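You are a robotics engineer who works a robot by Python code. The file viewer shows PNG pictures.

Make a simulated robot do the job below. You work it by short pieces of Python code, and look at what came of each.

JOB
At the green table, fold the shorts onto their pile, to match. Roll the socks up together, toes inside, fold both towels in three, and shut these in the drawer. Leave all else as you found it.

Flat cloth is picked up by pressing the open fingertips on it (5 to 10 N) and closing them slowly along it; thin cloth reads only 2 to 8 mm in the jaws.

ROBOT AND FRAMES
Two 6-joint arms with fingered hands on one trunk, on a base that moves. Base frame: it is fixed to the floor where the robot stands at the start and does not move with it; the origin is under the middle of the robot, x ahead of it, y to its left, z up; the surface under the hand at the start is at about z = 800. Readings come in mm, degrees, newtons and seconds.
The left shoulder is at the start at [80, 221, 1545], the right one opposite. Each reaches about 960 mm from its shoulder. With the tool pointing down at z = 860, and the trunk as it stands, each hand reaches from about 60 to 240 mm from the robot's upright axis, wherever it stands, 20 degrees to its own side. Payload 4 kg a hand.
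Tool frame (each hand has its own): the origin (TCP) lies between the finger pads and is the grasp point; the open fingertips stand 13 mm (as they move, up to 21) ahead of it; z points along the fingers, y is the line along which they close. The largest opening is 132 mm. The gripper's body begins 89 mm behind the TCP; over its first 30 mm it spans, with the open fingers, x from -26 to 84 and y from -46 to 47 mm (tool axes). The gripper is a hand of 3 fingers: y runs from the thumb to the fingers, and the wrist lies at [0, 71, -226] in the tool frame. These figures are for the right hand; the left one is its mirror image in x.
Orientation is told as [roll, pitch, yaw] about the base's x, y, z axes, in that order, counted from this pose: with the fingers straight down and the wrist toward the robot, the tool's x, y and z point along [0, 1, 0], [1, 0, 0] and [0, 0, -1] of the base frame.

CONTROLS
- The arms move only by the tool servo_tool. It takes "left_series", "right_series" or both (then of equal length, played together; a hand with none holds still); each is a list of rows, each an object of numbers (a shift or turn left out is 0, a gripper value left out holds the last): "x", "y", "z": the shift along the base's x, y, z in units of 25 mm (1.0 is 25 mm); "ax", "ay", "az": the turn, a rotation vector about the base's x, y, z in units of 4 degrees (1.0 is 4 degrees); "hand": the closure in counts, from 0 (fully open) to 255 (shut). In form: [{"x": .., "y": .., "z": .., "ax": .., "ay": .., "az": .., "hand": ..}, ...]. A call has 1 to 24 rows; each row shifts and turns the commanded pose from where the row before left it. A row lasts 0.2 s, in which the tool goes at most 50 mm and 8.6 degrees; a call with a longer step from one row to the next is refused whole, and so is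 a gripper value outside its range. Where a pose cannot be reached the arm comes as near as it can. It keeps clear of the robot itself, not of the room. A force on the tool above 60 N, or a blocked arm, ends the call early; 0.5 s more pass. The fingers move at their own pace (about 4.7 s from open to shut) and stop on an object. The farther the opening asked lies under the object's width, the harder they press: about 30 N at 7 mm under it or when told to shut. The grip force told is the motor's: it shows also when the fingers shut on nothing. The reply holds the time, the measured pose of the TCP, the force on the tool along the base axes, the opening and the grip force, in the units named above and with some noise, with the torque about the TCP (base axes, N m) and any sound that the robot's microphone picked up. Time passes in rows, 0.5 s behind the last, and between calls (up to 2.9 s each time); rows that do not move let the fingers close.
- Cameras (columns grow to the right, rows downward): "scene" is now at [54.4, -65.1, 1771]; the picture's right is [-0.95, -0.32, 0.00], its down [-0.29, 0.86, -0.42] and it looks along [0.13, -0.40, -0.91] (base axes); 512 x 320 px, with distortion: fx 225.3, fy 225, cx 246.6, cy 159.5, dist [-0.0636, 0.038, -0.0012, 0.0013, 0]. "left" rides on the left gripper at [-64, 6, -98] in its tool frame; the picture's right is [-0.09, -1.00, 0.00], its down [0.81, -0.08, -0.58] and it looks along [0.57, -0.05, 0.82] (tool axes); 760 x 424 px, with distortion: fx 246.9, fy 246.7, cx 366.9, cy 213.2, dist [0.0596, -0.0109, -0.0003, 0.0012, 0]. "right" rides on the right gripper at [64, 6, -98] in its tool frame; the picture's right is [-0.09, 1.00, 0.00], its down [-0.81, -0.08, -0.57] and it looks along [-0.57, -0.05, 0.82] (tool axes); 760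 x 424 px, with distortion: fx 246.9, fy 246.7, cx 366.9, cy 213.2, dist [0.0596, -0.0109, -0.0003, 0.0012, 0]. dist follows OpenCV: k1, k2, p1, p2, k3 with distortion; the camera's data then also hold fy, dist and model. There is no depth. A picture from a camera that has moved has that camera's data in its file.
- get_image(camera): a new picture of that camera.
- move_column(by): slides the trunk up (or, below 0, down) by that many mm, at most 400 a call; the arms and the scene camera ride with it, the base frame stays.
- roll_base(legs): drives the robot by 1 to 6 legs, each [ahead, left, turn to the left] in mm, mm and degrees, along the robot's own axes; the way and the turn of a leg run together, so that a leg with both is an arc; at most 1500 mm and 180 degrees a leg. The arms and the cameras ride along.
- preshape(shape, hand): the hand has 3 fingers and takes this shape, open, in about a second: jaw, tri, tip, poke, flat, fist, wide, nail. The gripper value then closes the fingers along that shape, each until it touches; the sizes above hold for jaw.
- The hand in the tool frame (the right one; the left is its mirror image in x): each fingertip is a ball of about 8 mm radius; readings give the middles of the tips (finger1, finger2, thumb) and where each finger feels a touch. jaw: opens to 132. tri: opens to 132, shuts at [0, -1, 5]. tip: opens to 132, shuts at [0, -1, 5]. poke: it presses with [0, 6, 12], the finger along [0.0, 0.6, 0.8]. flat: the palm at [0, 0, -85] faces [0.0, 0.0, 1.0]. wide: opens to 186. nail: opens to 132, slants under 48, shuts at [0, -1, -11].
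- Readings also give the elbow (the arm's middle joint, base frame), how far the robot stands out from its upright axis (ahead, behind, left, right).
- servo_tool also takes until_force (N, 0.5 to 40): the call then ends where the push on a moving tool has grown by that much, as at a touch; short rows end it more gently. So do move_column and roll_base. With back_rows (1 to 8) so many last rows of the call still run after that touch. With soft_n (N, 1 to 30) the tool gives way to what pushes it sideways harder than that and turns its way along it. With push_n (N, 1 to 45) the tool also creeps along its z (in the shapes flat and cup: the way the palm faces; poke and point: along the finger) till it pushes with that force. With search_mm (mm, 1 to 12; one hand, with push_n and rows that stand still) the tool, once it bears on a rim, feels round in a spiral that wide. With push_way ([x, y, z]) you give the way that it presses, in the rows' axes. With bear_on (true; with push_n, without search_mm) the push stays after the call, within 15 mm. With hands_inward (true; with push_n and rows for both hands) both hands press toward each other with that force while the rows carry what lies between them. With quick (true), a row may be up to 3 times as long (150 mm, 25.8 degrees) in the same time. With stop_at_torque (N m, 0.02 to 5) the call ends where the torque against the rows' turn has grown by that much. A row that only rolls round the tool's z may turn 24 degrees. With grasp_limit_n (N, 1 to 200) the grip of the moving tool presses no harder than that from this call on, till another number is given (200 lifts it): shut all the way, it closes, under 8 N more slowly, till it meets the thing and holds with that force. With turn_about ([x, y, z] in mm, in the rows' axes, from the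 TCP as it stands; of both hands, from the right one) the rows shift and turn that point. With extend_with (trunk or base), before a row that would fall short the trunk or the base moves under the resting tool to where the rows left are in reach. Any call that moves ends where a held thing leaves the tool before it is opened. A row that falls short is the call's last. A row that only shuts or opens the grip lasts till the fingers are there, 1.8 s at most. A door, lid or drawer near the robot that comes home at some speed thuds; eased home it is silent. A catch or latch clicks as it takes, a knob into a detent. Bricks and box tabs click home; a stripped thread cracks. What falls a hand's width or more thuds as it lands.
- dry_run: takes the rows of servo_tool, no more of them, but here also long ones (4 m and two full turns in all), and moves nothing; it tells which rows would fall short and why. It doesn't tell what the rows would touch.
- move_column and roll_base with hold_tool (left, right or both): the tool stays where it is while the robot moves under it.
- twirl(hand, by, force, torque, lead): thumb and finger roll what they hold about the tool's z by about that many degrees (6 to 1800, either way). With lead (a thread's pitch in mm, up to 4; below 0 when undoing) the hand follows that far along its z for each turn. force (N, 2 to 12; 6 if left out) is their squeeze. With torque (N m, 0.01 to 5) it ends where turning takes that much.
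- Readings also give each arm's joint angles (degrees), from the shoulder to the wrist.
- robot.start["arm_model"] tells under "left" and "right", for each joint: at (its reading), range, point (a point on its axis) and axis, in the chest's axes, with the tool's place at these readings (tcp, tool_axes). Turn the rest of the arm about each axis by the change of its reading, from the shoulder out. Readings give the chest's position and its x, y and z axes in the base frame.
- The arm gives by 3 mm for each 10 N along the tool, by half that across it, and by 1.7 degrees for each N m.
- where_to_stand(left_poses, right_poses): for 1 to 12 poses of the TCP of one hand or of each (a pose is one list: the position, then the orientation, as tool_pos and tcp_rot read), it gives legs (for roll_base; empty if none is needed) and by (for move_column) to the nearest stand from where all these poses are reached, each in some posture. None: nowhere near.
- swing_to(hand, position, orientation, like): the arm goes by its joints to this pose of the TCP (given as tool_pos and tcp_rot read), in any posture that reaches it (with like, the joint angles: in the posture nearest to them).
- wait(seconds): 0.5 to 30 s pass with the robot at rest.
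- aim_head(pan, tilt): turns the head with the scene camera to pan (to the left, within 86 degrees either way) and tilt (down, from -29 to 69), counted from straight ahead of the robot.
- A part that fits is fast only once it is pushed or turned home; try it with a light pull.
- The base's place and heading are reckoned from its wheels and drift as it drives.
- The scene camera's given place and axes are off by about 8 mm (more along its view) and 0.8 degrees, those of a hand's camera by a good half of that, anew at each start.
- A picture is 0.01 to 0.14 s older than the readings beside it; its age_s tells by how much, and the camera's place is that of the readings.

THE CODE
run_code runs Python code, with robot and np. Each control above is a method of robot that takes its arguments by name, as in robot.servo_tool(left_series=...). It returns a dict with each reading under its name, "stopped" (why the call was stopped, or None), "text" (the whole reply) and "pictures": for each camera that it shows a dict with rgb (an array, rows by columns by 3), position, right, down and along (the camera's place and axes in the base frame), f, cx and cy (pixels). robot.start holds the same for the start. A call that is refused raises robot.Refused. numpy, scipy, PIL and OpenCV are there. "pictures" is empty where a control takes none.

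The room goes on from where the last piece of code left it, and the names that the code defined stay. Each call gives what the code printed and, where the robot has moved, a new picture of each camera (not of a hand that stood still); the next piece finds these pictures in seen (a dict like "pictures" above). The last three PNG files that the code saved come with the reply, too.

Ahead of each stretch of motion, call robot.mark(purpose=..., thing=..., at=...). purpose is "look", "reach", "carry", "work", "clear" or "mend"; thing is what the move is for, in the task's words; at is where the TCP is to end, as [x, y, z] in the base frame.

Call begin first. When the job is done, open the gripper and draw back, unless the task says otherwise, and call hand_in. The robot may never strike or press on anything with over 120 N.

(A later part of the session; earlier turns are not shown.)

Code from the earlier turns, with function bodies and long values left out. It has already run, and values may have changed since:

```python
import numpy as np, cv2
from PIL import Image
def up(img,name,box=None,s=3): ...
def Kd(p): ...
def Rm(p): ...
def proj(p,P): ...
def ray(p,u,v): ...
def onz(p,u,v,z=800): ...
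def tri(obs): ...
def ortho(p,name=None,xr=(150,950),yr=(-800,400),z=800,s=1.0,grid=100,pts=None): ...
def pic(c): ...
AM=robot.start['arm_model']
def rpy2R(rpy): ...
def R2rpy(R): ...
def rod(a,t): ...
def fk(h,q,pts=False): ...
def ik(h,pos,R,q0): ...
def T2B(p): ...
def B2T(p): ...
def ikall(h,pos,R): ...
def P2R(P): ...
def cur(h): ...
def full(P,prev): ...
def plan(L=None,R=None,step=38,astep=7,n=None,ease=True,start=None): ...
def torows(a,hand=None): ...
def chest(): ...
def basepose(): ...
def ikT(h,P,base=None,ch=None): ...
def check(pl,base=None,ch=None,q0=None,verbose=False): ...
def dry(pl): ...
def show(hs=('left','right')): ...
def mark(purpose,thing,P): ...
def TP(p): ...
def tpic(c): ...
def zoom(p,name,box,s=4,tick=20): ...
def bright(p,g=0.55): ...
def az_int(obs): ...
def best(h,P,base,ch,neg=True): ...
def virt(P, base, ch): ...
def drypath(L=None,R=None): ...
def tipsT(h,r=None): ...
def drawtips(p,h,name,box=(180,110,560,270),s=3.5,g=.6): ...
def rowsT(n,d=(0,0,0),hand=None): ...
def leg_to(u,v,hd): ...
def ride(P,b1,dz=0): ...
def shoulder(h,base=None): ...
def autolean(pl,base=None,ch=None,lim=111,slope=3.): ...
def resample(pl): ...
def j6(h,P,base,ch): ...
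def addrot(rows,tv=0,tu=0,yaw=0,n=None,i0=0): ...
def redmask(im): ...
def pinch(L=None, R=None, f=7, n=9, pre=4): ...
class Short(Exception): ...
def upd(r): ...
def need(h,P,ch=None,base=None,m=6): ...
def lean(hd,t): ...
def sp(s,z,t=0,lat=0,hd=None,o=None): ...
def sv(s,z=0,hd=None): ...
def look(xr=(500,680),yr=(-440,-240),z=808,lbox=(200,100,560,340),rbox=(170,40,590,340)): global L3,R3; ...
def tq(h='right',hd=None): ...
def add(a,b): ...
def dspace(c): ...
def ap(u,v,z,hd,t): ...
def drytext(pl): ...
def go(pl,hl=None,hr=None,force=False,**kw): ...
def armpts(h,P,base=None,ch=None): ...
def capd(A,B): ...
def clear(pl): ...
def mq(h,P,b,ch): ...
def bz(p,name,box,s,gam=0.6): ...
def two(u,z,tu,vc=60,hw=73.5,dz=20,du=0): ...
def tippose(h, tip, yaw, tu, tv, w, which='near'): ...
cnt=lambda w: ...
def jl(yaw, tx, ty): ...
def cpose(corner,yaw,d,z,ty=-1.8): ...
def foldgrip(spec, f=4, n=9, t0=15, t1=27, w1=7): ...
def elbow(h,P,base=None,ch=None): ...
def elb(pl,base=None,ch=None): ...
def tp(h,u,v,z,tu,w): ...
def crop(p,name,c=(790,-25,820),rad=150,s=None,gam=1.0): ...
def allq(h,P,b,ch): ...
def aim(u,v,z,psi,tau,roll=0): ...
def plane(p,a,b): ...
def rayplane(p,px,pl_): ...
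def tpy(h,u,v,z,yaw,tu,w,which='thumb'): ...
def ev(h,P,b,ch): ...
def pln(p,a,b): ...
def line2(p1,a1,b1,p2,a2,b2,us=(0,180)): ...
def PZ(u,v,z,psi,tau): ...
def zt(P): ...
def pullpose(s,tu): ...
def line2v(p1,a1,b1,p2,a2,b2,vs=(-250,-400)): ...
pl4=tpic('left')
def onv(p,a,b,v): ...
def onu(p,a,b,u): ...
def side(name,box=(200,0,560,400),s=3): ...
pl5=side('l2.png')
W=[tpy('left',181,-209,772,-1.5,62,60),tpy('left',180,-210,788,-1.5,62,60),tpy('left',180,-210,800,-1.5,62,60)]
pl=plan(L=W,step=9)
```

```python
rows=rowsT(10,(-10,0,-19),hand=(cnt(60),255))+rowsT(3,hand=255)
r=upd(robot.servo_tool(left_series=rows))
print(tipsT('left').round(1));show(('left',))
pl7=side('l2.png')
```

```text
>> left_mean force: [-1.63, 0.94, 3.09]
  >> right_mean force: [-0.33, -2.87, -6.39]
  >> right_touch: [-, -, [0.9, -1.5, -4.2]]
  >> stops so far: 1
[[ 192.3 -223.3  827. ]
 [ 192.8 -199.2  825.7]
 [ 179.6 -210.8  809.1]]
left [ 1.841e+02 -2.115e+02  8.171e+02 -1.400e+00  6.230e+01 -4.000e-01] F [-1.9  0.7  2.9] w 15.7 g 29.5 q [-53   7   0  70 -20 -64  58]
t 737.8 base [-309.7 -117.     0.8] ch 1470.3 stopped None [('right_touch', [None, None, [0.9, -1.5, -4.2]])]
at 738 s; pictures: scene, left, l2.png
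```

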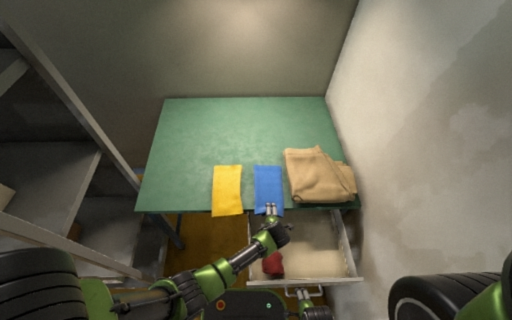

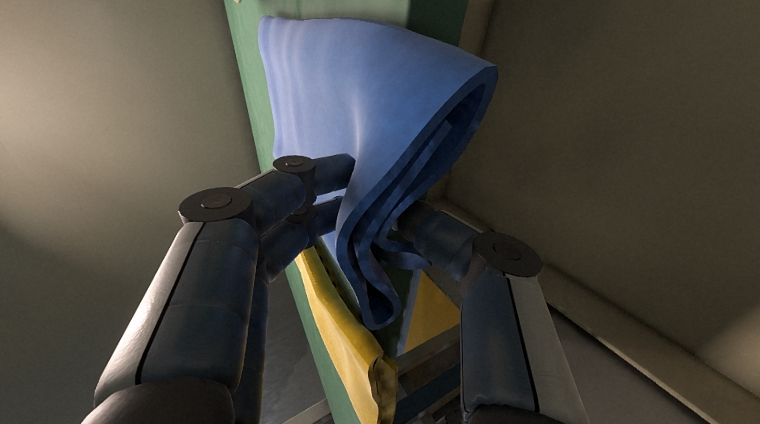

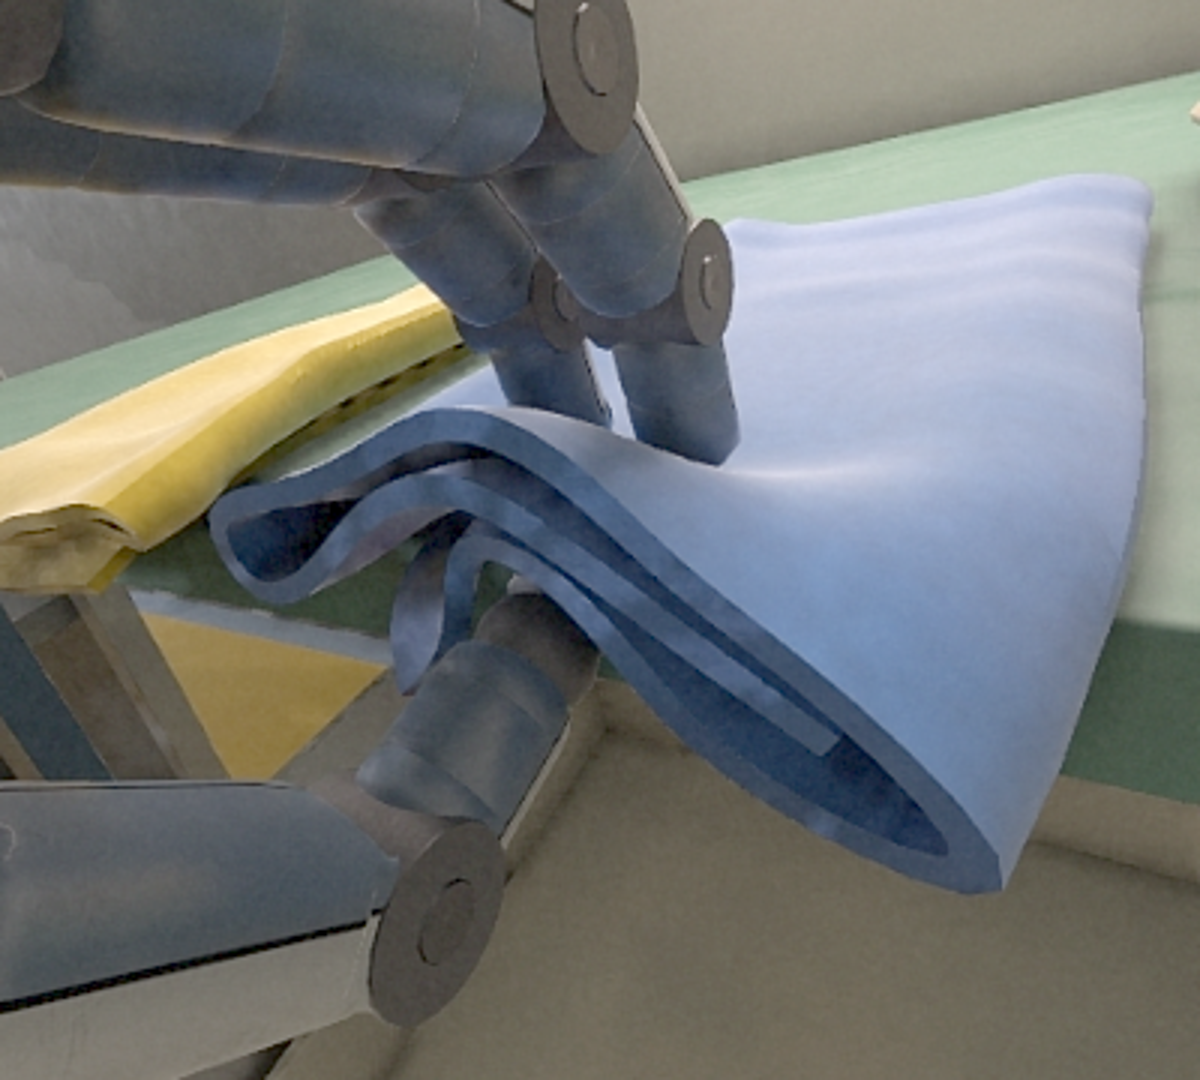

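```python
W=[PZ(180,-211,880,-1.5,62),PZ(160,-211,965,-1.5,62),PZ(118,-216,1030,-4,62),PZ(105,-310,1035,-45,58),PZ(118,-440,1000,-87.2,52)]
pl=plan(L=W,step=24,astep=5)
print(len(pl['left']));print(drytext(pl));check(pl);elb(pl);clear(pl)
for q in ((120,-470,930,-87.2,50),(118,-400,830,-87.2,48),(115,-330,740,-87.2,46),(113,-285,690,-87.2,42),(113,-270,684,-87.2,38)):
    print(q,ev('left',PZ(*q),None,None))
```

```text
36
every row is in reach
left fingertips at the last pose, as now bent (base frame): [[-37.0, -461.0, 1008.0], [-14.0, -467.0, 1007.0], [-22.0, -449.0, 993.0]]
left margins [51, 49, 46, 42, 38, 34, 30, 26, 22, 18, 15, 14, 14, 14, 15, 15, 15, 15, 16, 16, 17, 17, 17, 16, 16, 15, 15, 15, 15, 16, 16, 17, 18, 19, 20, 20] end q [-51.  26.   0.  78.   7. -94. -36.]
left elbow v [42, 52, 62, 66, 70, 75, 80, 80, 80, 76, 71, 61, 45, 31, 16, -1, -18, -41, -45]
clearance [177, 186, 203, 206, 206, 212, 205, 208, 209, 211, 206, 209, 208, 212, 210, 219, 225, 231]
(120, -470, 930, -87.2, 50)  33/ 58(-71)
(118, -400, 830, -87.2, 48)  44/ 51(-40)
(115, -330, 740, -87.2, 46)  34/ 36(-24)
(113, -285, 690, -87.2, 42)   --  
(113, -270, 684, -87.2, 38)   --
at 738 s; pictures: scene
```

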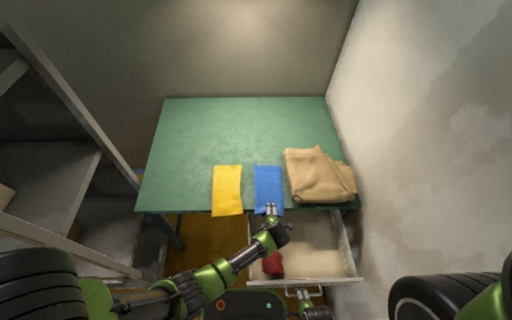

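```python
R0=cur('right')
for ch in (1470,1440,1420,1400):
    print(ch,'R',ev('right',R0,None,ch))
    for q in ((120,-470,930,-87.2,50),(118,-400,830,-87.2,48),(115,-330,740,-87.2,46),(113,-285,690,-87.2,42),(113,-270,684,-87.2,38),(113,-240,700,-87.2,38)):
        s=ikT('left',PZ(*q),None,ch)
        print('   ',q,[(int(m),x.round().astype(int).tolist()) for m,x in s[:2]])
```

```text
1470 R  24/ 91(-321)
    (120, -470, 930, -87.2, 50) [(33, [-53, 31, 0, 58, 6, -81, -35]), (-10, [-53, 31, 0, 58, -174, 81, 145])]
    (118, -400, 830, -87.2, 48) [(44, [-49, 25, 0, 51, 5, -71, -41]), (-10, [-49, 25, 0, 51, -175, 71, 139])]
    (115, -330, 740, -87.2, 46) [(34, [-44, 25, 0, 36, 5, -57, -47]), (-11, [-44, 25, 0, 36, -175, 57, 133])]
    (113, -285, 690, -87.2, 42) []
    (113, -270, 684, -87.2, 38) []
    (113, -240, 700, -87.2, 38) [(38, [-38, 19, 0, 40, -2, -61, -49]), (-14, [-38, 19, 0, 40, 178, 61, 131])]
1440 R  20/ 98(-324)
    (120, -470, 930, -87.2, 50) [(28, [-53, 31, 0, 64, 6, -87, -35]), (-10, [-53, 31, 0, 64, -174, 87, 145])]
    (118, -400, 830, -87.2, 48) [(38, [-49, 24, 0, 60, 5, -77, -40]), (-10, [-49, 24, 0, 60, -175, 77, 140])]
    (115, -330, 740, -87.2, 46) [(47, [-44, 20, 0, 49, 5, -65, -46]), (-11, [-44, 20, 0, 49, -175, 65, 134])]
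    (113, -285, 690, -87.2, 42) [(37, [-41, 21, 0, 39, 2, -59, -47]), (-14, [-41, 21, 0, 39, -178, 59, 133])]
    (113, -270, 684, -87.2, 38) [(37, [-41, 21, 0, 39, -2, -62, -46]), (-14, [-41, 21, 0, 39, 178, 62, 134])]
    (113, -240, 700, -87.2, 38) [(46, [-38, 15, 0, 53, -2, -69, -49]), (-14, [-38, 15, 0, 53, 178, 69, 131])]
1420 R  18/103(-324)
    (120, -470, 930, -87.2, 50) [(25, [-53, 31, 0, 67, 6, -90, -35]), (-10, [-53, 31, 0, 67, -174, 90, 145])]
    (118, -400, 830, -87.2, 48) [(34, [-49, 23, 0, 64, 5, -81, -40]), (-10, [-49, 23, 0, 64, -175, 81, 140])]
    (115, -330, 740, -87.2, 46) [(44, [-44, 18, 0, 56, 4, -70, -45]), (-11, [-44, 18, 0, 56, -176, 70, 135])]
    (113, -285, 690, -87.2, 42) [(46, [-41, 18, 0, 48, 2, -65, -47]), (-14, [-41, 18, 0, 48, -178, 65, 133])]
    (113, -270, 684, -87.2, 38) [(46, [-41, 18, 0, 48, -2, -68, -46]), (-14, [-41, 18, 0, 48, 178, 68, 134])]
    (113, -240, 700, -87.2, 38) [(41, [-38, 13, 0, 59, -2, -73, -49]), (-14, [-38, 13, 0, 59, 178, 73, 131])]
1400 R  16/107(-323)
    (120, -470, 930, -87.2, 50) [(21, [-53, 31, 0, 70, 6, -93, -34]), (-10, [-53, 31, 0, 70, -174, 93, 146])]
    (118, -400, 830, -87.2, 48) [(30, [-49, 22, 0, 68, 5, -84, -39]), (-10, [-49, 22, 0, 68, -175, 84, 141])]
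    (115, -330, 740, -87.2, 46) [(40, [-44, 17, 0, 62, 4, -74, -45]), (-11, [-44, 17, 0, 62, -176, 74, 135])]
    (113, -285, 690, -87.2, 42) [(45, [-41, 16, 0, 55, 1, -70, -47]), (-14, [-41, 16, 0, 55, -179, 70, 133])]
    (113, -270, 684, -87.2, 38) [(42, [-41, 16, 0, 55, -2, -73, -46]), (-14, [-41, 16, 0, 55, 178, 73, 134])]
    (113, -240, 700, -87.2, 38) [(37, [-38, 11, 0, 65, -2, -77, -49]), (-14, [-38, 11, 0, 65, 178, 77, 131])]
at 738 s; pictures: none, as the robot has not moved
```

```python
mark('carry','blue towel',(113,-280,690))
r=go(pl)
show()
```

```text
>> right_touch: [-, -, [-0.7, -1.7, -3.8]]
  >> stops so far: 1
  >> right_touch: [-, -, [0.2, -2.3, -4.1]]
  >> stops so far: 1
left [ 118.6 -440.3  999.8  -87.1    2.6  -51.9] F [ 0.4 -3.   0.8] w 14.4 g 29.9 q [-51  26   0  78   7 -94 -36]
right [-129.6 -330.1  693.9    2.6   39.3    1.9] F [-0.5 -1.  -6.7] w 2.2 g 29.7 q [ -4 -42   0  91   0 -50   2]
t 746.6 base [-309.7 -117.     0.8] ch 1470.3 stopped None [('right_touch', [None, None, [0.2, -2.3, -4.1]])]
at 747 s; pictures: scene, left
```

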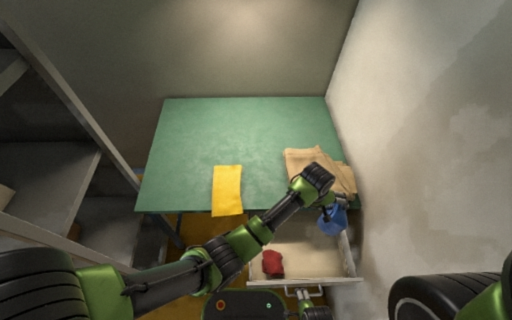

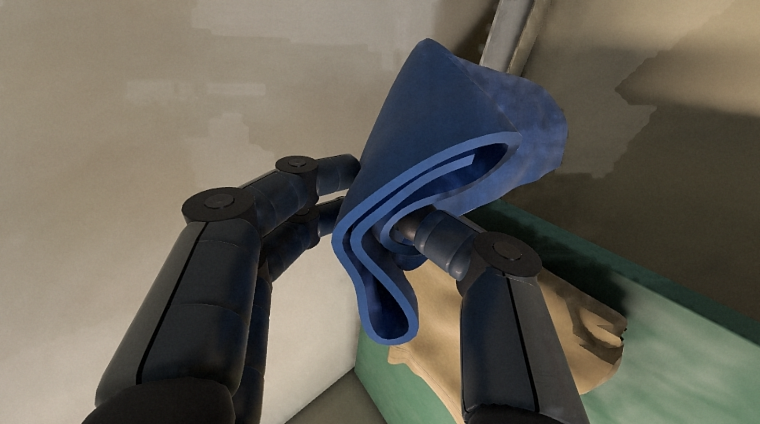

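```python
pl8=tpic('left');pr8=tpic('right');ps8=tpic('scene');ps8['rgb']=np.mean([pic('scene')['rgb'].astype(float) for i in range(6)],0).astype(np.uint8)
bz(pl8,'l.png',(320,0,660,360),3.2,0.5)
bz(ps8,'s.png',(290,170,380,260),12,0.7)
bz(pr8,'r.png',(0,0,760,424),1.6,0.6)
print(pl8['position'].round() if hasattr(pl8['position'],'round') else pl8['position'])
```

```text
[  50. -370. 1065.]
at 747 s; pictures: l.png, s.png, r.png
```

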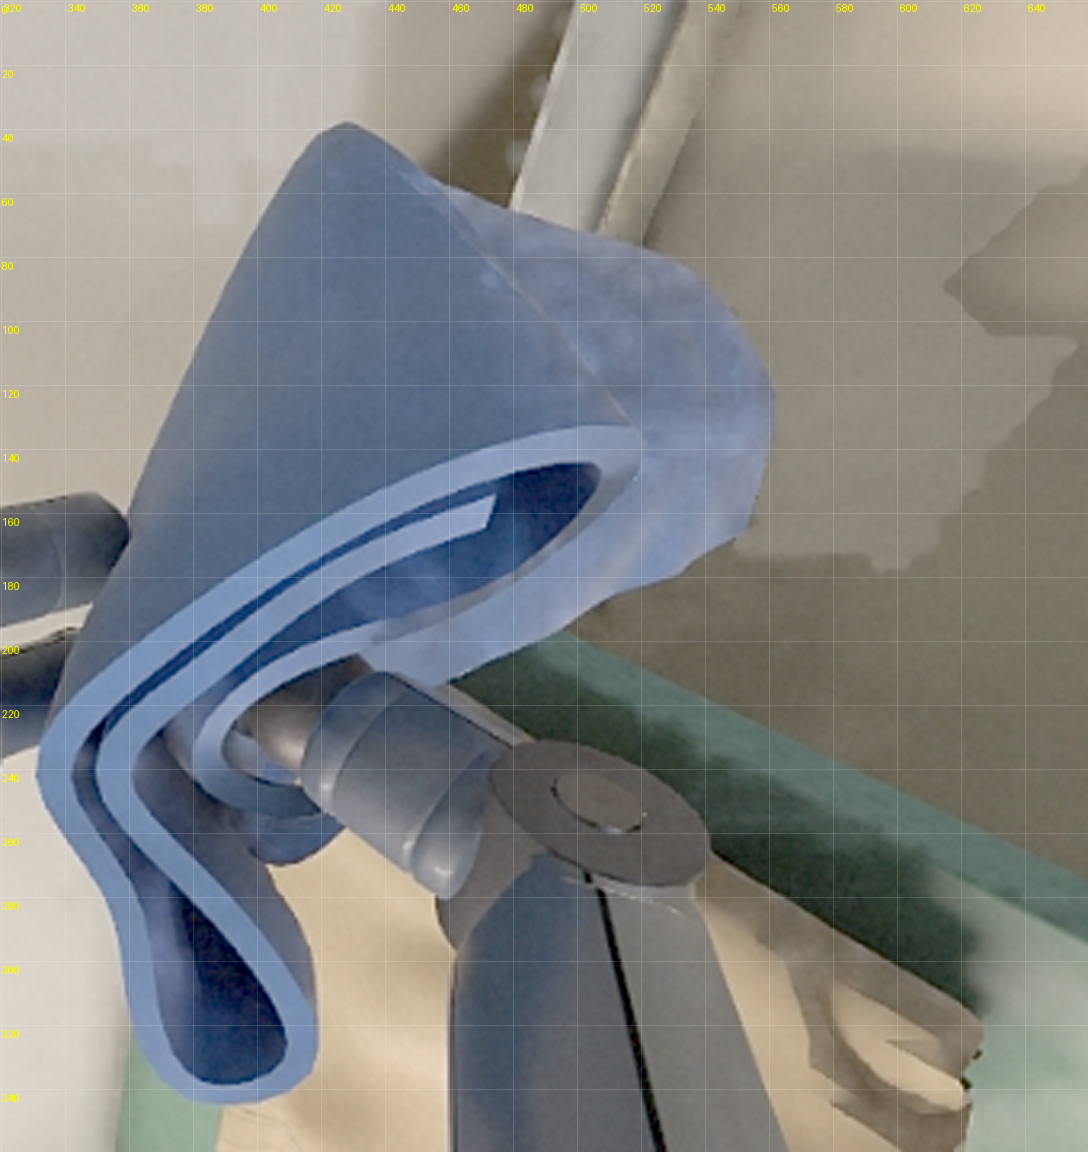

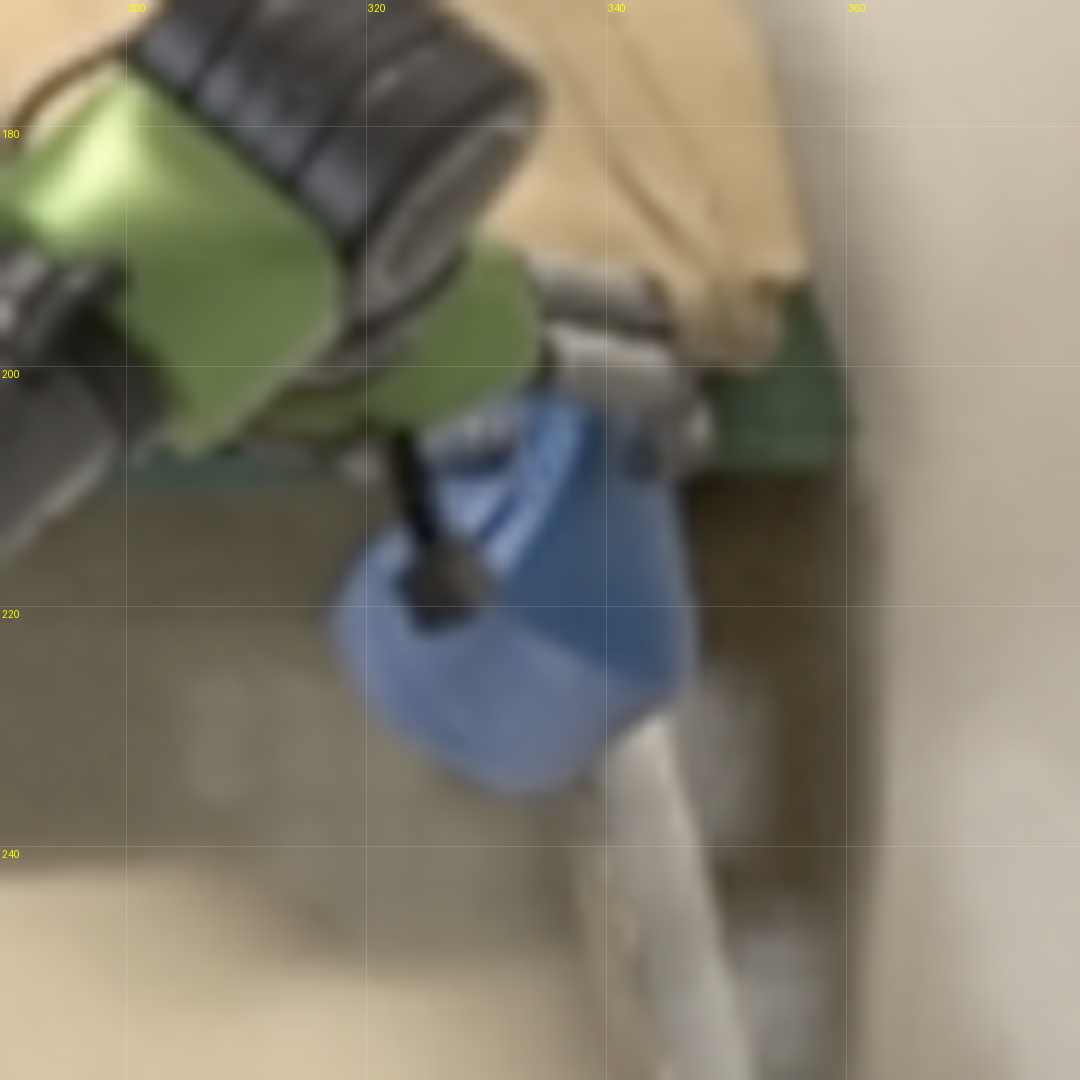

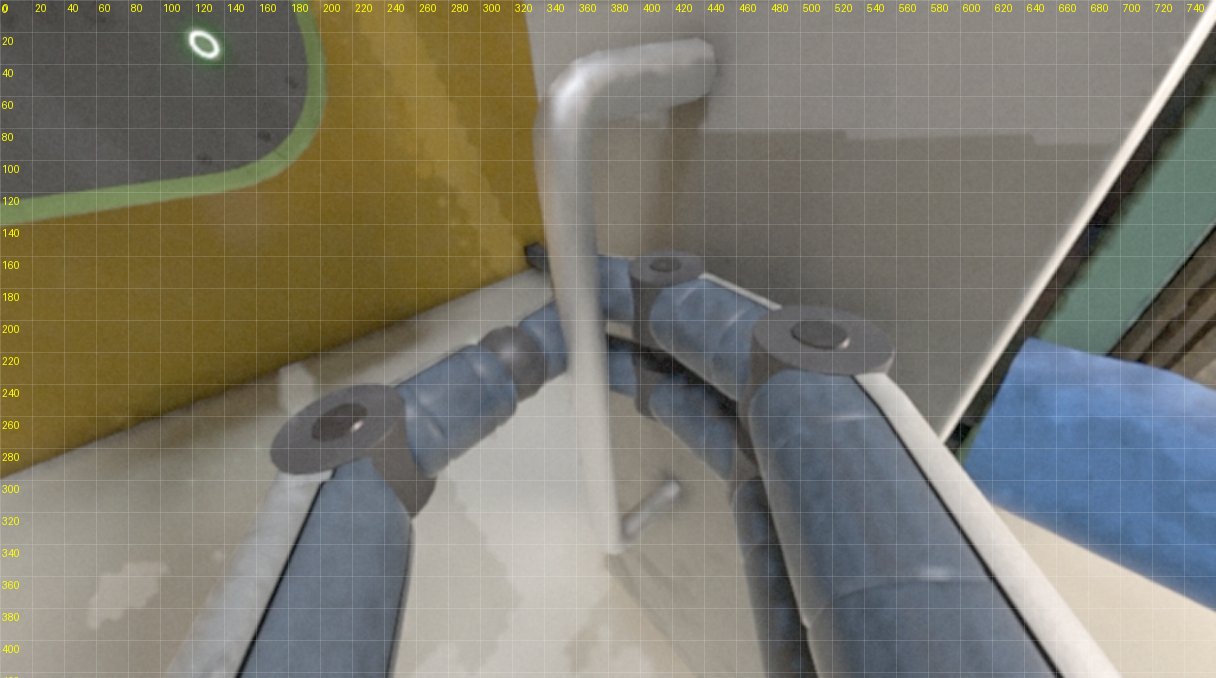

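```python
print('flap corner',tri([(pl8,552,167),(pr8,643,211)]))
for z in (770,785):
    print(z,'L',[onz(pl8,*q,z).round().tolist()[:2] for q in ((460,58),(480,66),(520,77),(548,97),(562,130),(552,167))])
    print(z,'S',[onz(ps8,*q,z).round().tolist()[:2] for q in ((345,228),(340,232),(333,235.5),(325,232),(319,226),(317,220),(321,214))])
for q in ((643,211),(625,250),(603,295)): print(q,[onz(pr8,*q,z).round().tolist() for z in (770,780,790)])
print('knee',tri([(pl8,428,38),(ps8,346.5,227)]))
```

```text
flap corner (array([ 144.44392398, -425.42209369,  772.63584513]), [array([3.3, 3.3]), array([-2.3,  4.1])])
770 L [[72.0, -570.0], [75.0, -543.0], [78.0, -497.0], [88.0, -465.0], [110.0, -440.0], [144.0, -430.0]]
770 S [[106.0, -527.0], [89.0, -502.0], [74.0, -469.0], [89.0, -439.0], [114.0, -417.0], [141.0, -413.0], [168.0, -435.0]]
785 L [[71.0, -560.0], [74.0, -534.0], [76.0, -491.0], [86.0, -460.0], [107.0, -436.0], [139.0, -427.0]]
785 S [[101.0, -520.0], [84.0, -496.0], [70.0, -464.0], [84.0, -433.0], [109.0, -413.0], [135.0, -408.0], [162.0, -430.0]]
(643, 211) [[1527.0, -1052.0, 770.0], [-4198.0, 1560.0, 780.0], [-9924.0, 4172.0, 790.0]]
(625, 250) [[-419.0, -132.0, 770.0], [342.0, -586.0, 780.0], [1104.0, -1040.0, 790.0]]
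(603, 295) [[-289.0, -189.0, 770.0], [40.0, -452.0, 780.0], [369.0, -714.0, 790.0]]
knee (array([  49.62162418, -450.04940659,  966.97148918]), [array([11.1, -9.9]), array([ 0.7, -1.2])])
at 747 s; pictures: none, as the robot has not moved
```

```python
W=[(112,-405,995,-45,25,-32),(110,-390,978,3,28,-18),(113,-410,966,48,18,-22),(113,-445,950,92.8,8,-32)]
pl=plan(L=W,step=24,astep=6.5)
print(len(pl['left']));print(drytext(pl));check(pl);elb(pl);clear(pl)
for ch in (1470,1440):
  for q in ((113,-480,905,92.8,8,-32),(112,-400,810,92.8,8,-32),(111,-330,735,92.8,8,-32),(110,-285,695,92.8,8,-30),(110,-265,688,92.8,8,-30),(110,-235,700,92.8,8,-25)):
    s=ikT('left',np.array(q,float),None,ch)
    print(ch,q,[(int(m),x.round().astype(int).tolist()) for m,x in s[:1]])
print(AM['left']['range'])
ortho(ps8,'o.png',(-130,230),(-580,-80),z=700,s=2.4,grid=20)
```

```text
33
every row is in reach
left fingertips at the last pose, as now bent (base frame): [[-15.0, -454.0, 943.0], [-39.0, -448.0, 941.0], [-32.0, -466.0, 955.0]]
left margins [20, 19, 17, 15, 13, 11, 10, 9, 8, 8, 7, 7, 8, 8, 10, 12, 14, 18, 21, 24, 28, 31, 35, 39, 43, 47, 51, 56, 57, 57, 57, 56, 56] end q [-50.  17.   0.  76.  58. -39. 111.]
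left elbow v [-45, -43, -42, -46, -46, -46, -51, -46, -40, -33, -27, -19, -12, -8, -8, -3, -3, -3]
clearance [232, 228, 219, 222, 228, 227, 231, 216, 218, 222, 223, 228, 231, 232, 240, 239, 241]
1470 (113, -480, 905, 92.8, 8, -32) [(54, [-53, 23, 0, 59, 70, -32, 97])]
1470 (112, -400, 810, 92.8, 8, -32) [(47, [-47, 18, 0, 50, 91, -36, 69])]
1470 (111, -330, 735, 92.8, 8, -32) [(28, [-40, 20, 0, 30, 107, -44, 44])]
1470 (110, -285, 695, 92.8, 8, -30) []
1470 (110, -265, 688, 92.8, 8, -30) []
1470 (110, -235, 700, 92.8, 8, -25) [(38, [-31, 12, 0, 40, 91, -46, 53])]
1440 (113, -480, 905, 92.8, 8, -32) [(54, [-53, 22, 0, 66, 62, -34, 106])]
1440 (112, -400, 810, 92.8, 8, -32) [(57, [-47, 15, 0, 59, 82, -36, 81])]
1440 (111, -330, 735, 92.8, 8, -32) [(45, [-40, 14, 0, 47, 96, -42, 59])]
1440 (110, -285, 695, 92.8, 8, -30) [(37, [-36, 14, 0, 39, 99, -46, 51])]
1440 (110, -265, 688, 92.8, 8, -30) [(37, [-33, 13, 0, 39, 98, -48, 50])]
1440 (110, -235, 700, 92.8, 8, -25) [(51, [-31, 7, 0, 54, 83, -47, 64])]
[[-107.0, 107.0], [-66.0, 124.0], [0.0, 0.0], [2.0, 147.0], [-164.0, 164.0], [-115.0, 115.0], [-172.0, 172.0]]
at 747 s; pictures: scene, o.png
```

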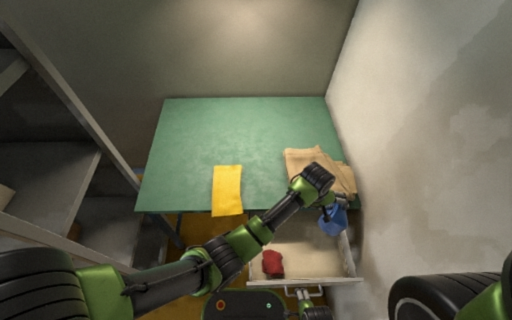

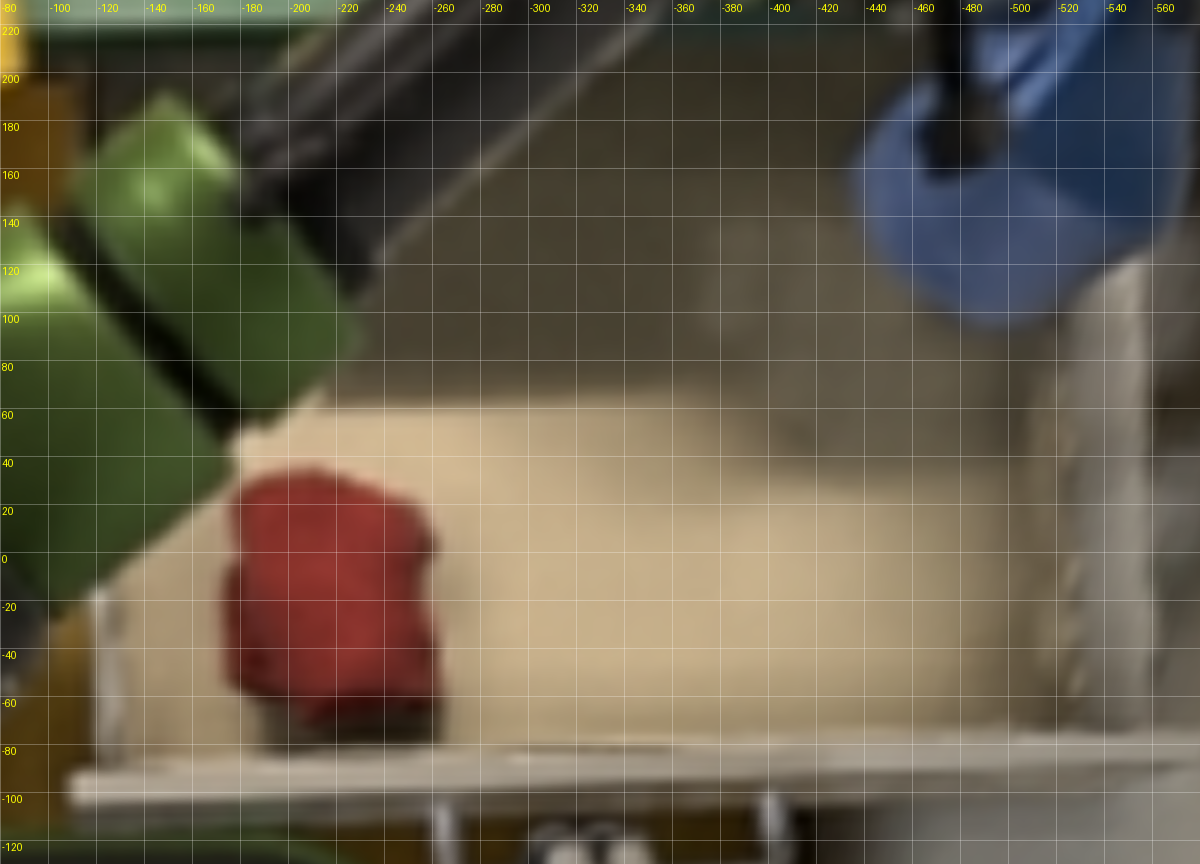

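```python
W=[(112,-405,995,-45,25,-34),(110,-388,978,3,28,-20),(113,-402,966,48,18,-23),(113,-430,950,92.8,8,-32)]
pl=plan(L=W,step=24,astep=6.5)
r=go(pl)
show()
pl9=tpic('left');ps9=tpic('scene');ps9['rgb']=np.mean([pic('scene')['rgb'].astype(float) for i in range(6)],0).astype(np.uint8)
bz(pl9,'l.png',(0,0,760,424),1.7,0.55)
bz(ps9,'s.png',(280,170,380,270),10,0.7)
```

```text
>> right_touch: [-, -, [0.2, -2.2, -3.7]]
  >> stops so far: 1
  >> right_touch: [-, -, [0.3, -1.7, -4.3]]
  >> stops so far: 1
left [ 112.3 -429.7  950.    92.9    7.9  -31.9] F [ 0.3 -1.   0.2] w 13.4 g 30.2 q [-49  15   0  79  57 -40 112]
right [-129.7 -329.9  693.9    2.6   39.4    1.9] F [ 0.  -2.1 -6.4] w 2.2 g 29.9 q [ -4 -42   0  91   0 -50   2]
t 755.3 base [-309.7 -117.     0.8] ch 1470.3 stopped None [('right_touch', [None, None, [0.3, -1.7, -4.3]])]
at 756 s; pictures: scene, left, l.png, s.png
```

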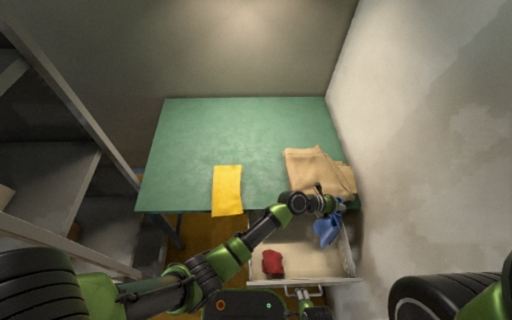

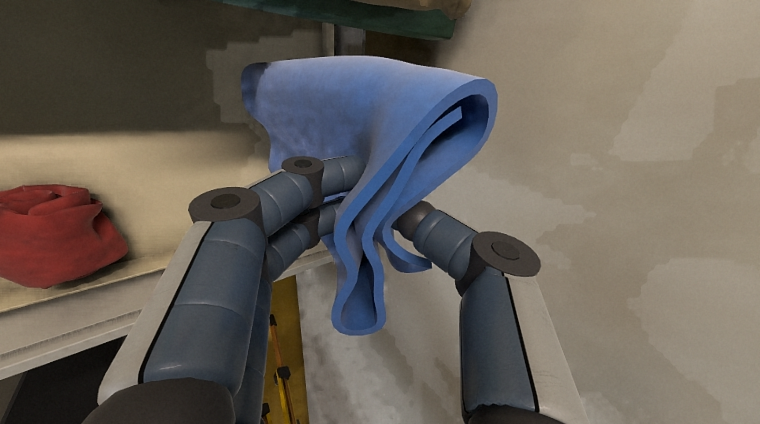

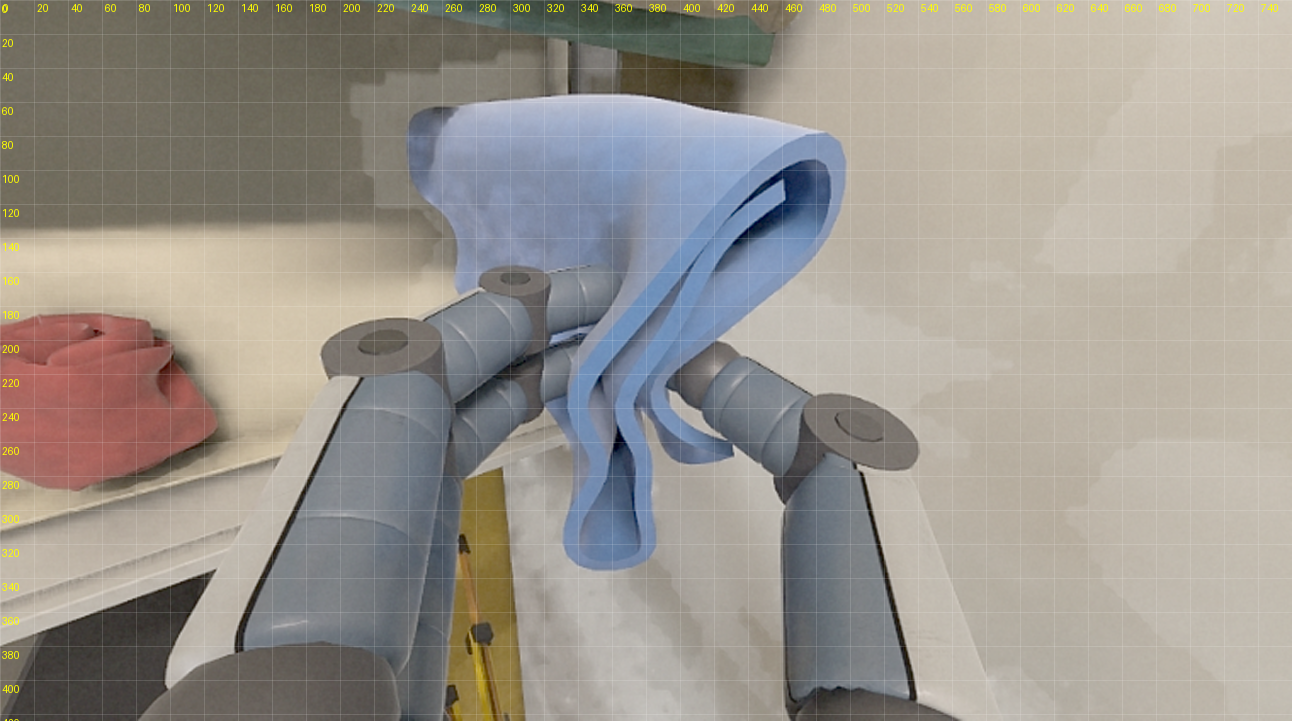

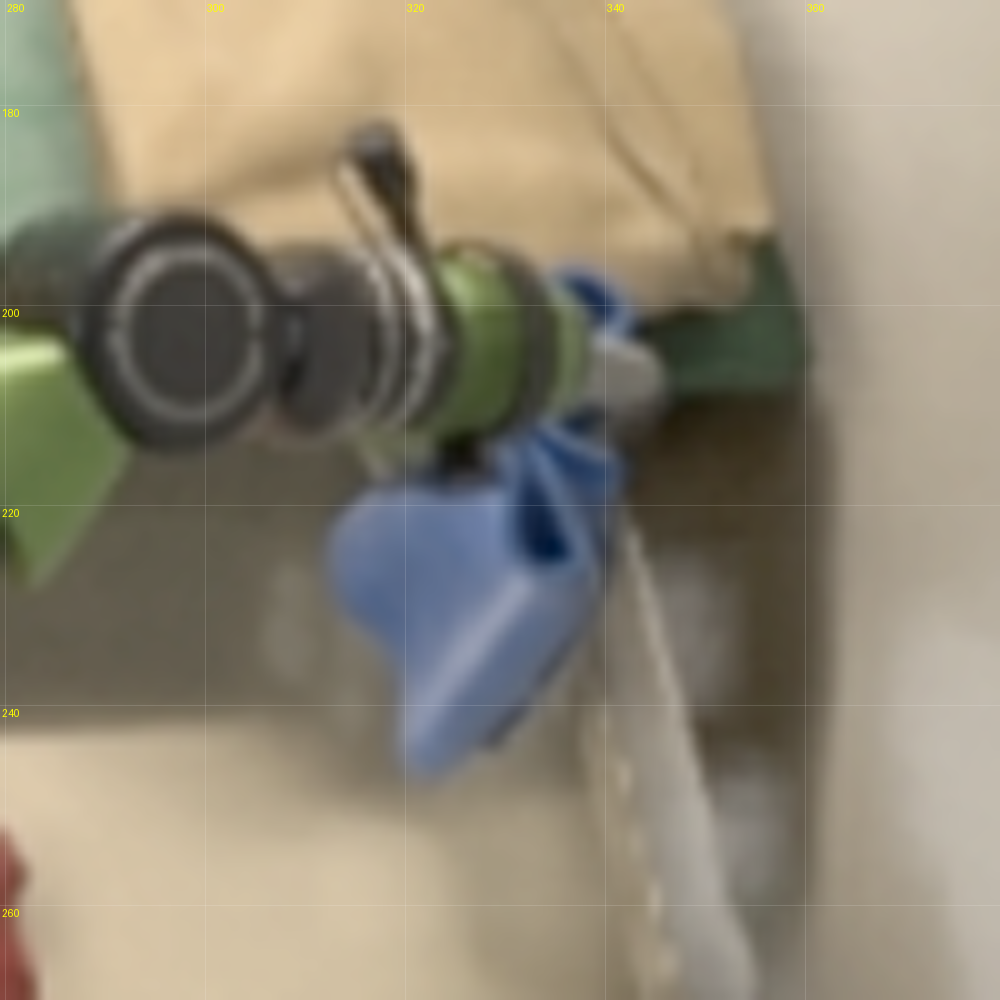

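```python
for z in (705,720):
    print(z,'L',[onz(pl9,*q,z).round().tolist()[:2] for q in ((262,62),(241,68),(240,100),(265,125),(270,170))])
    print(z,'S',[onz(ps9,*q,z).round().tolist()[:2] for q in ((317,218.5),(312.5,225),(319.5,236),(320,245),(323,247.5),(329,244))])
print('roll',[onz(pl9,*q,700).round().tolist()[:2] for q in ((50,185),(90,190),(127,248),(45,288))])
```

```text
705 L [[169.0, -444.0], [160.0, -423.0], [130.0, -418.0], [104.0, -441.0], [48.0, -442.0]]
705 S [[171.0, -435.0], [140.0, -409.0], [90.0, -433.0], [51.0, -429.0], [41.0, -440.0], [56.0, -469.0]]
720 L [[168.0, -441.0], [160.0, -420.0], [131.0, -415.0], [107.0, -438.0], [53.0, -439.0]]
720 S [[166.0, -430.0], [135.0, -405.0], [86.0, -428.0], [48.0, -424.0], [37.0, -435.0], [52.0, -464.0]]
roll [[46.0, -256.0], [38.0, -278.0], [-33.0, -286.0], [-62.0, -220.0]]
at 756 s; pictures: none, as the robot has not moved
```

```python
W=[(122,-474,936,92.8,8,-32),(123,-474,915,92.8,8,-32),(122,-460,892,92.8,8,-32),(120,-418,850,92.8,8,-32),(116,-338,773,92.8,9,-32),(113,-275,717,92.8,10,-31),(112,-246,696,92.8,10,-30)]
pl=plan(L=W,step=16,astep=5)
print(len(pl['left']));print(drytext(pl));check(pl);clear(pl)
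print([best('left',P,None,None)[1][3] if best('left',P,None,None)[1] is not None else None for P in pl['left'][-10:]])
def capsdist(P,ch=None):
    m,q,c=armpts('left',P,None,ch)
    # distance of capsules to drawer's left wall top edge and table edge
    us=np.arange(-90,190,5.);wall=np.c_[us,-129+0.049*(us-0),np.full_like(us,752)]
    vs=np.arange(-500,200,5.);edge=np.r_[np.c_[192+(-207-vs)*0.049,vs,np.full_like(vs,800)],np.c_[192+(-207-vs)*0.049,vs,np.full_like(vs,772)]]
    def d(a,b,r,X):
        t=np.clip((X-a)@(b-a)/((b-a)@(b-a)),0,1);return np.linalg.norm(X-(a+t[:,None]*(b-a)),axis=1).min()-r
    return [int(d(*k,wall)) for k in c],[int(d(*k,edge)) for k in c]
for P in (W[-2],W[-1],(112,-225,696,92.8,10,-27),(112,-215,710,92.8,10,-25)): print(capsdist(np.array(P,float),1440))
```

```text
27
every row is in reach
left fingertips at the last pose, as now bent (base frame): [[45.0, -266.0, 692.0], [22.0, -259.0, 687.0], [29.0, -277.0, 700.0]]
left margins [57, 57, 56, 55, 55, 55, 55, 56, 55, 55, 55, 54, 53, 52, 51, 50, 48, 47, 45, 43, 41, 38, 36, 33, 30, 27, 25] end q [-31.  17.   0.  28. 104. -50.  37.]
clearance [240, 235, 227, 225, 220, 222, 217, 211, 192, 182, 181, 181, 184, 188]
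[np.int64(49), np.int64(47), np.int64(45), np.int64(43), np.int64(41), np.int64(38), np.int64(35), np.int64(32), np.int64(29), np.int64(28)]
([319, 75, 73, 57, 61, 102, 80], [372, 82, 80, 58, 36, 58, 3])
([321, 65, 63, 30, 28, 77, 46], [370, 74, 72, 53, 41, 66, 5])
([326, 78, 76, 23, 9, 55, 27], [378, 79, 77, 56, 45, 72, 8])
([332, 96, 94, 38, 13, 46, 37], [390, 91, 89, 62, 44, 67, 8])
at 757 s; pictures: scene
```

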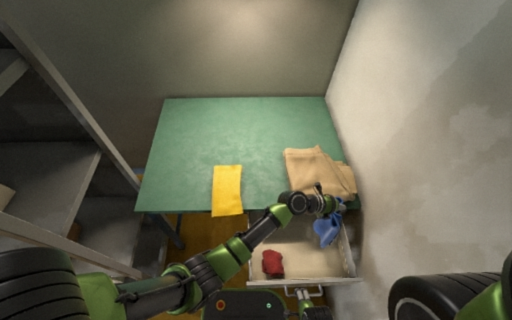

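```python
W=[(122,-474,936,92.8,8,-32),(123,-474,915,92.8,8,-32),(122,-460,892,92.8,8,-32),(119,-418,850,92.8,9,-32),(114,-338,773,92.8,11,-32),(110,-275,718,92.8,12,-31)]
pl=plan(L=W,step=16,astep=5)
r=go(pl)
show()
pl10=tpic('left');ps10=tpic('scene');ps10['rgb']=np.mean([pic('scene')['rgb'].astype(float) for i in range(6)],0).astype(np.uint8)
bz(pl10,'l.png',(0,0,760,424),1.7,0.55)
ortho(ps10,'o.png',(-130,230),(-580,-80),z=675,s=2.4,grid=20)
```

```text
>> right_touch: [-, -, [0.3, -1.8, -4.1]]
  >> stops so far: 1
left [ 109.6 -275.   718.3   92.7   11.7  -31. ] F [ 0.3 -1.5  0.3] w 13.1 g 30.3 q [-35  13   0  39 103 -45  43]
right [-129.6 -329.7  693.9    2.6   39.4    1.9] F [ 0.1 -3.6 -6.2] w 2.2 g 29.9 q [ -4 -42   0  91   0 -50   2]
t 762.9 base [-309.7 -117.     0.8] ch 1470.3 stopped None [('right_touch', [None, None, [0.3, -1.8, -4.1]])]
at 764 s; pictures: scene, left, l.png, o.png
```

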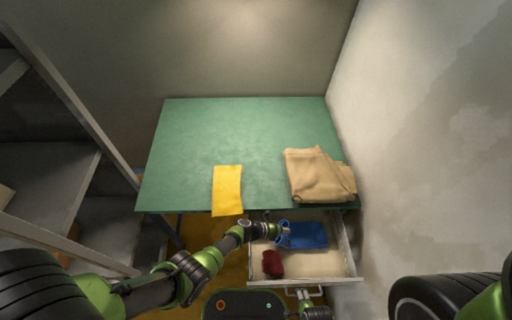

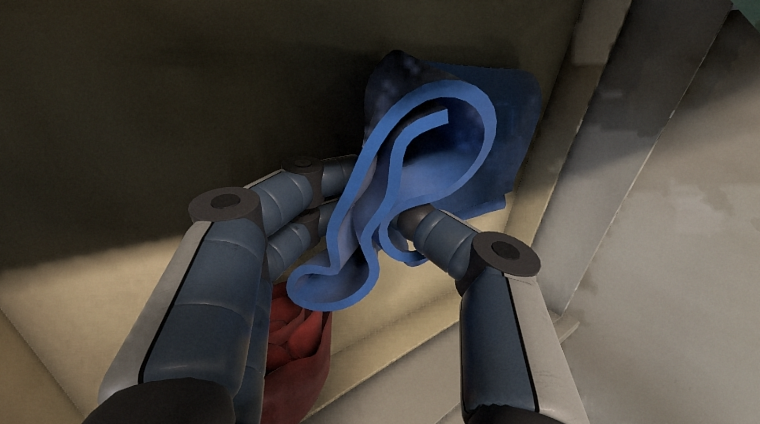

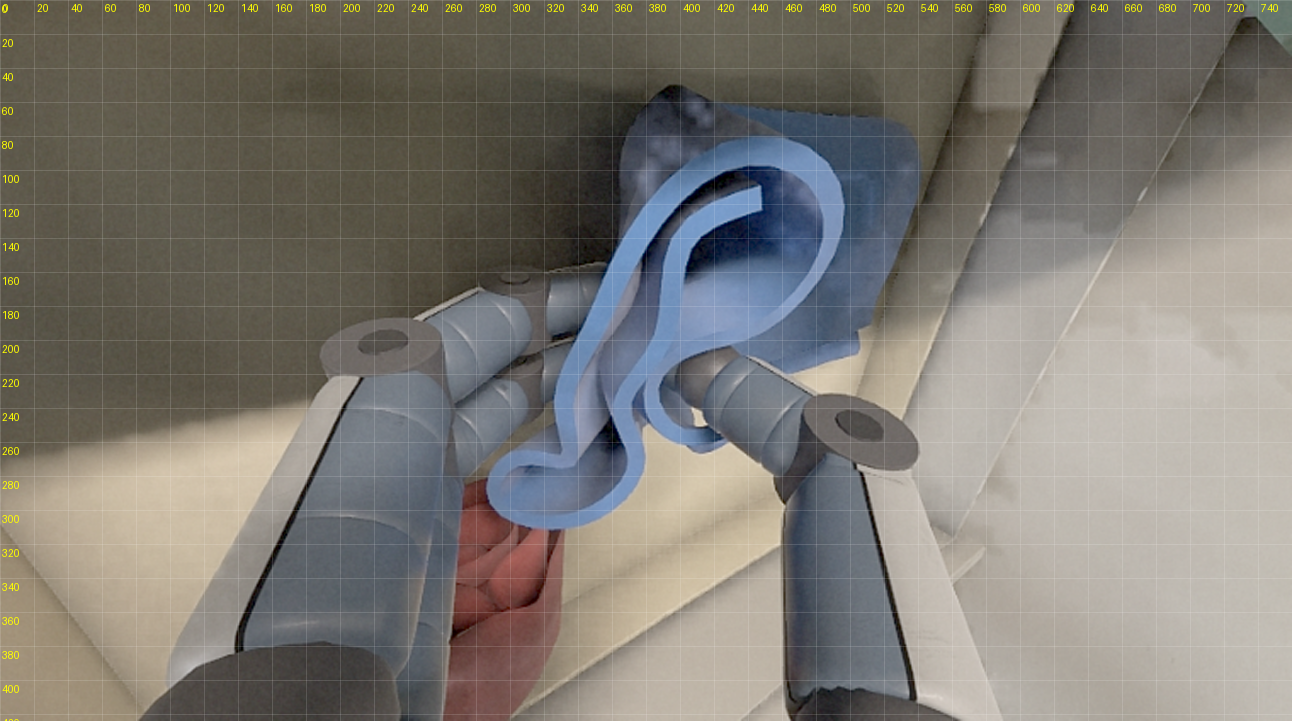

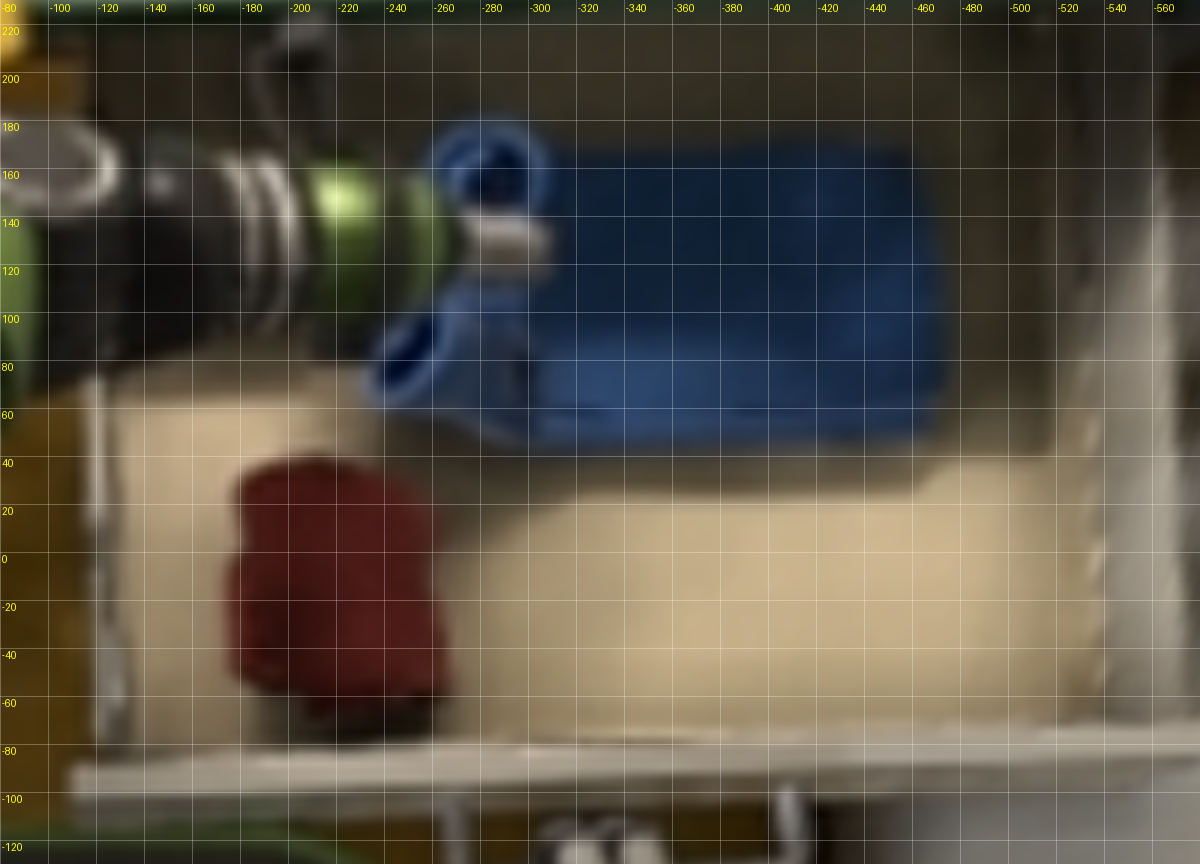

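```python
W=[(109,-255,701,92.8,12,-30),(108,-243,693,92.8,12,-30)]
pl=plan(L=W,step=12)
print(drytext(pl).split('\n')[0]);print(capsdist(np.array(W[-1],float),1440))
r=go(pl)
show(('left',));print(tipsT('left').round(1))
W=[(108,-240,698,92.8,12,-29),(107,-232,703,92.8,12,-27),(106,-218,708,92.8,12,-24)]
pl=plan(L=W,n=9,ease=False)
print(capsdist(np.array(W[-1],float),1440))
mark('clear','blue towel',W[-1])
r=go(pl,hl=[cnt(22),cnt(28),cnt(34),cnt(40),cnt(42)]+[cnt(42)]*5)
show(('left',));print(tipsT('left').round(1))
pl11=tpic('left');bz(pl11,'l.png',(0,0,760,424),1.7,0.55)
```

```text
every row is in reach
([322, 65, 63, 27, 24, 73, 43], [373, 78, 76, 56, 41, 65, 5])
  >> right_touch: [-, -, [-0.1, -2.8, -4.1]]
  >> stops so far: 1
left [ 108.4 -243.1  693.    92.9   12.4  -30.3] F [ 0.4 -1.3  0.5] w 13.1 g 29.9 q [-32  14   0  30 106 -49  34]
t 769.1 base [-309.7 -117.     0.8] ch 1470.3 stopped None [('right_touch', [None, None, [-0.1, -2.8, -4.1]])]
[[ 120.8 -236.6  688.7]
 [  98.1 -237.1  683.1]
 [ 108.6 -250.6  697.1]]
([334, 92, 90, 38, 16, 51, 39], [394, 101, 99, 71, 52, 75, 17])
  >> right_touch: [-, -, [0.0, -1.5, -3.5]]
  >> stops so far: 1
left [ 105.9 -217.8  708.    92.6   11.8  -24. ] F [-0.  -1.3  0.2] w 39.7 g 0.1 q [-31   6   0  51  88 -44  55]
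t 772.0 base [-309.7 -117.     0.8] ch 1470.3 stopped None [('right_touch', [None, None, [0.0, -1.5, -3.5]])]
[[ 118.9 -192.7  693. ]
 [  95.  -195.3  688.7]
 [ 106.8 -246.6  715.5]]
at 772 s; pictures: scene, left, l.png
```

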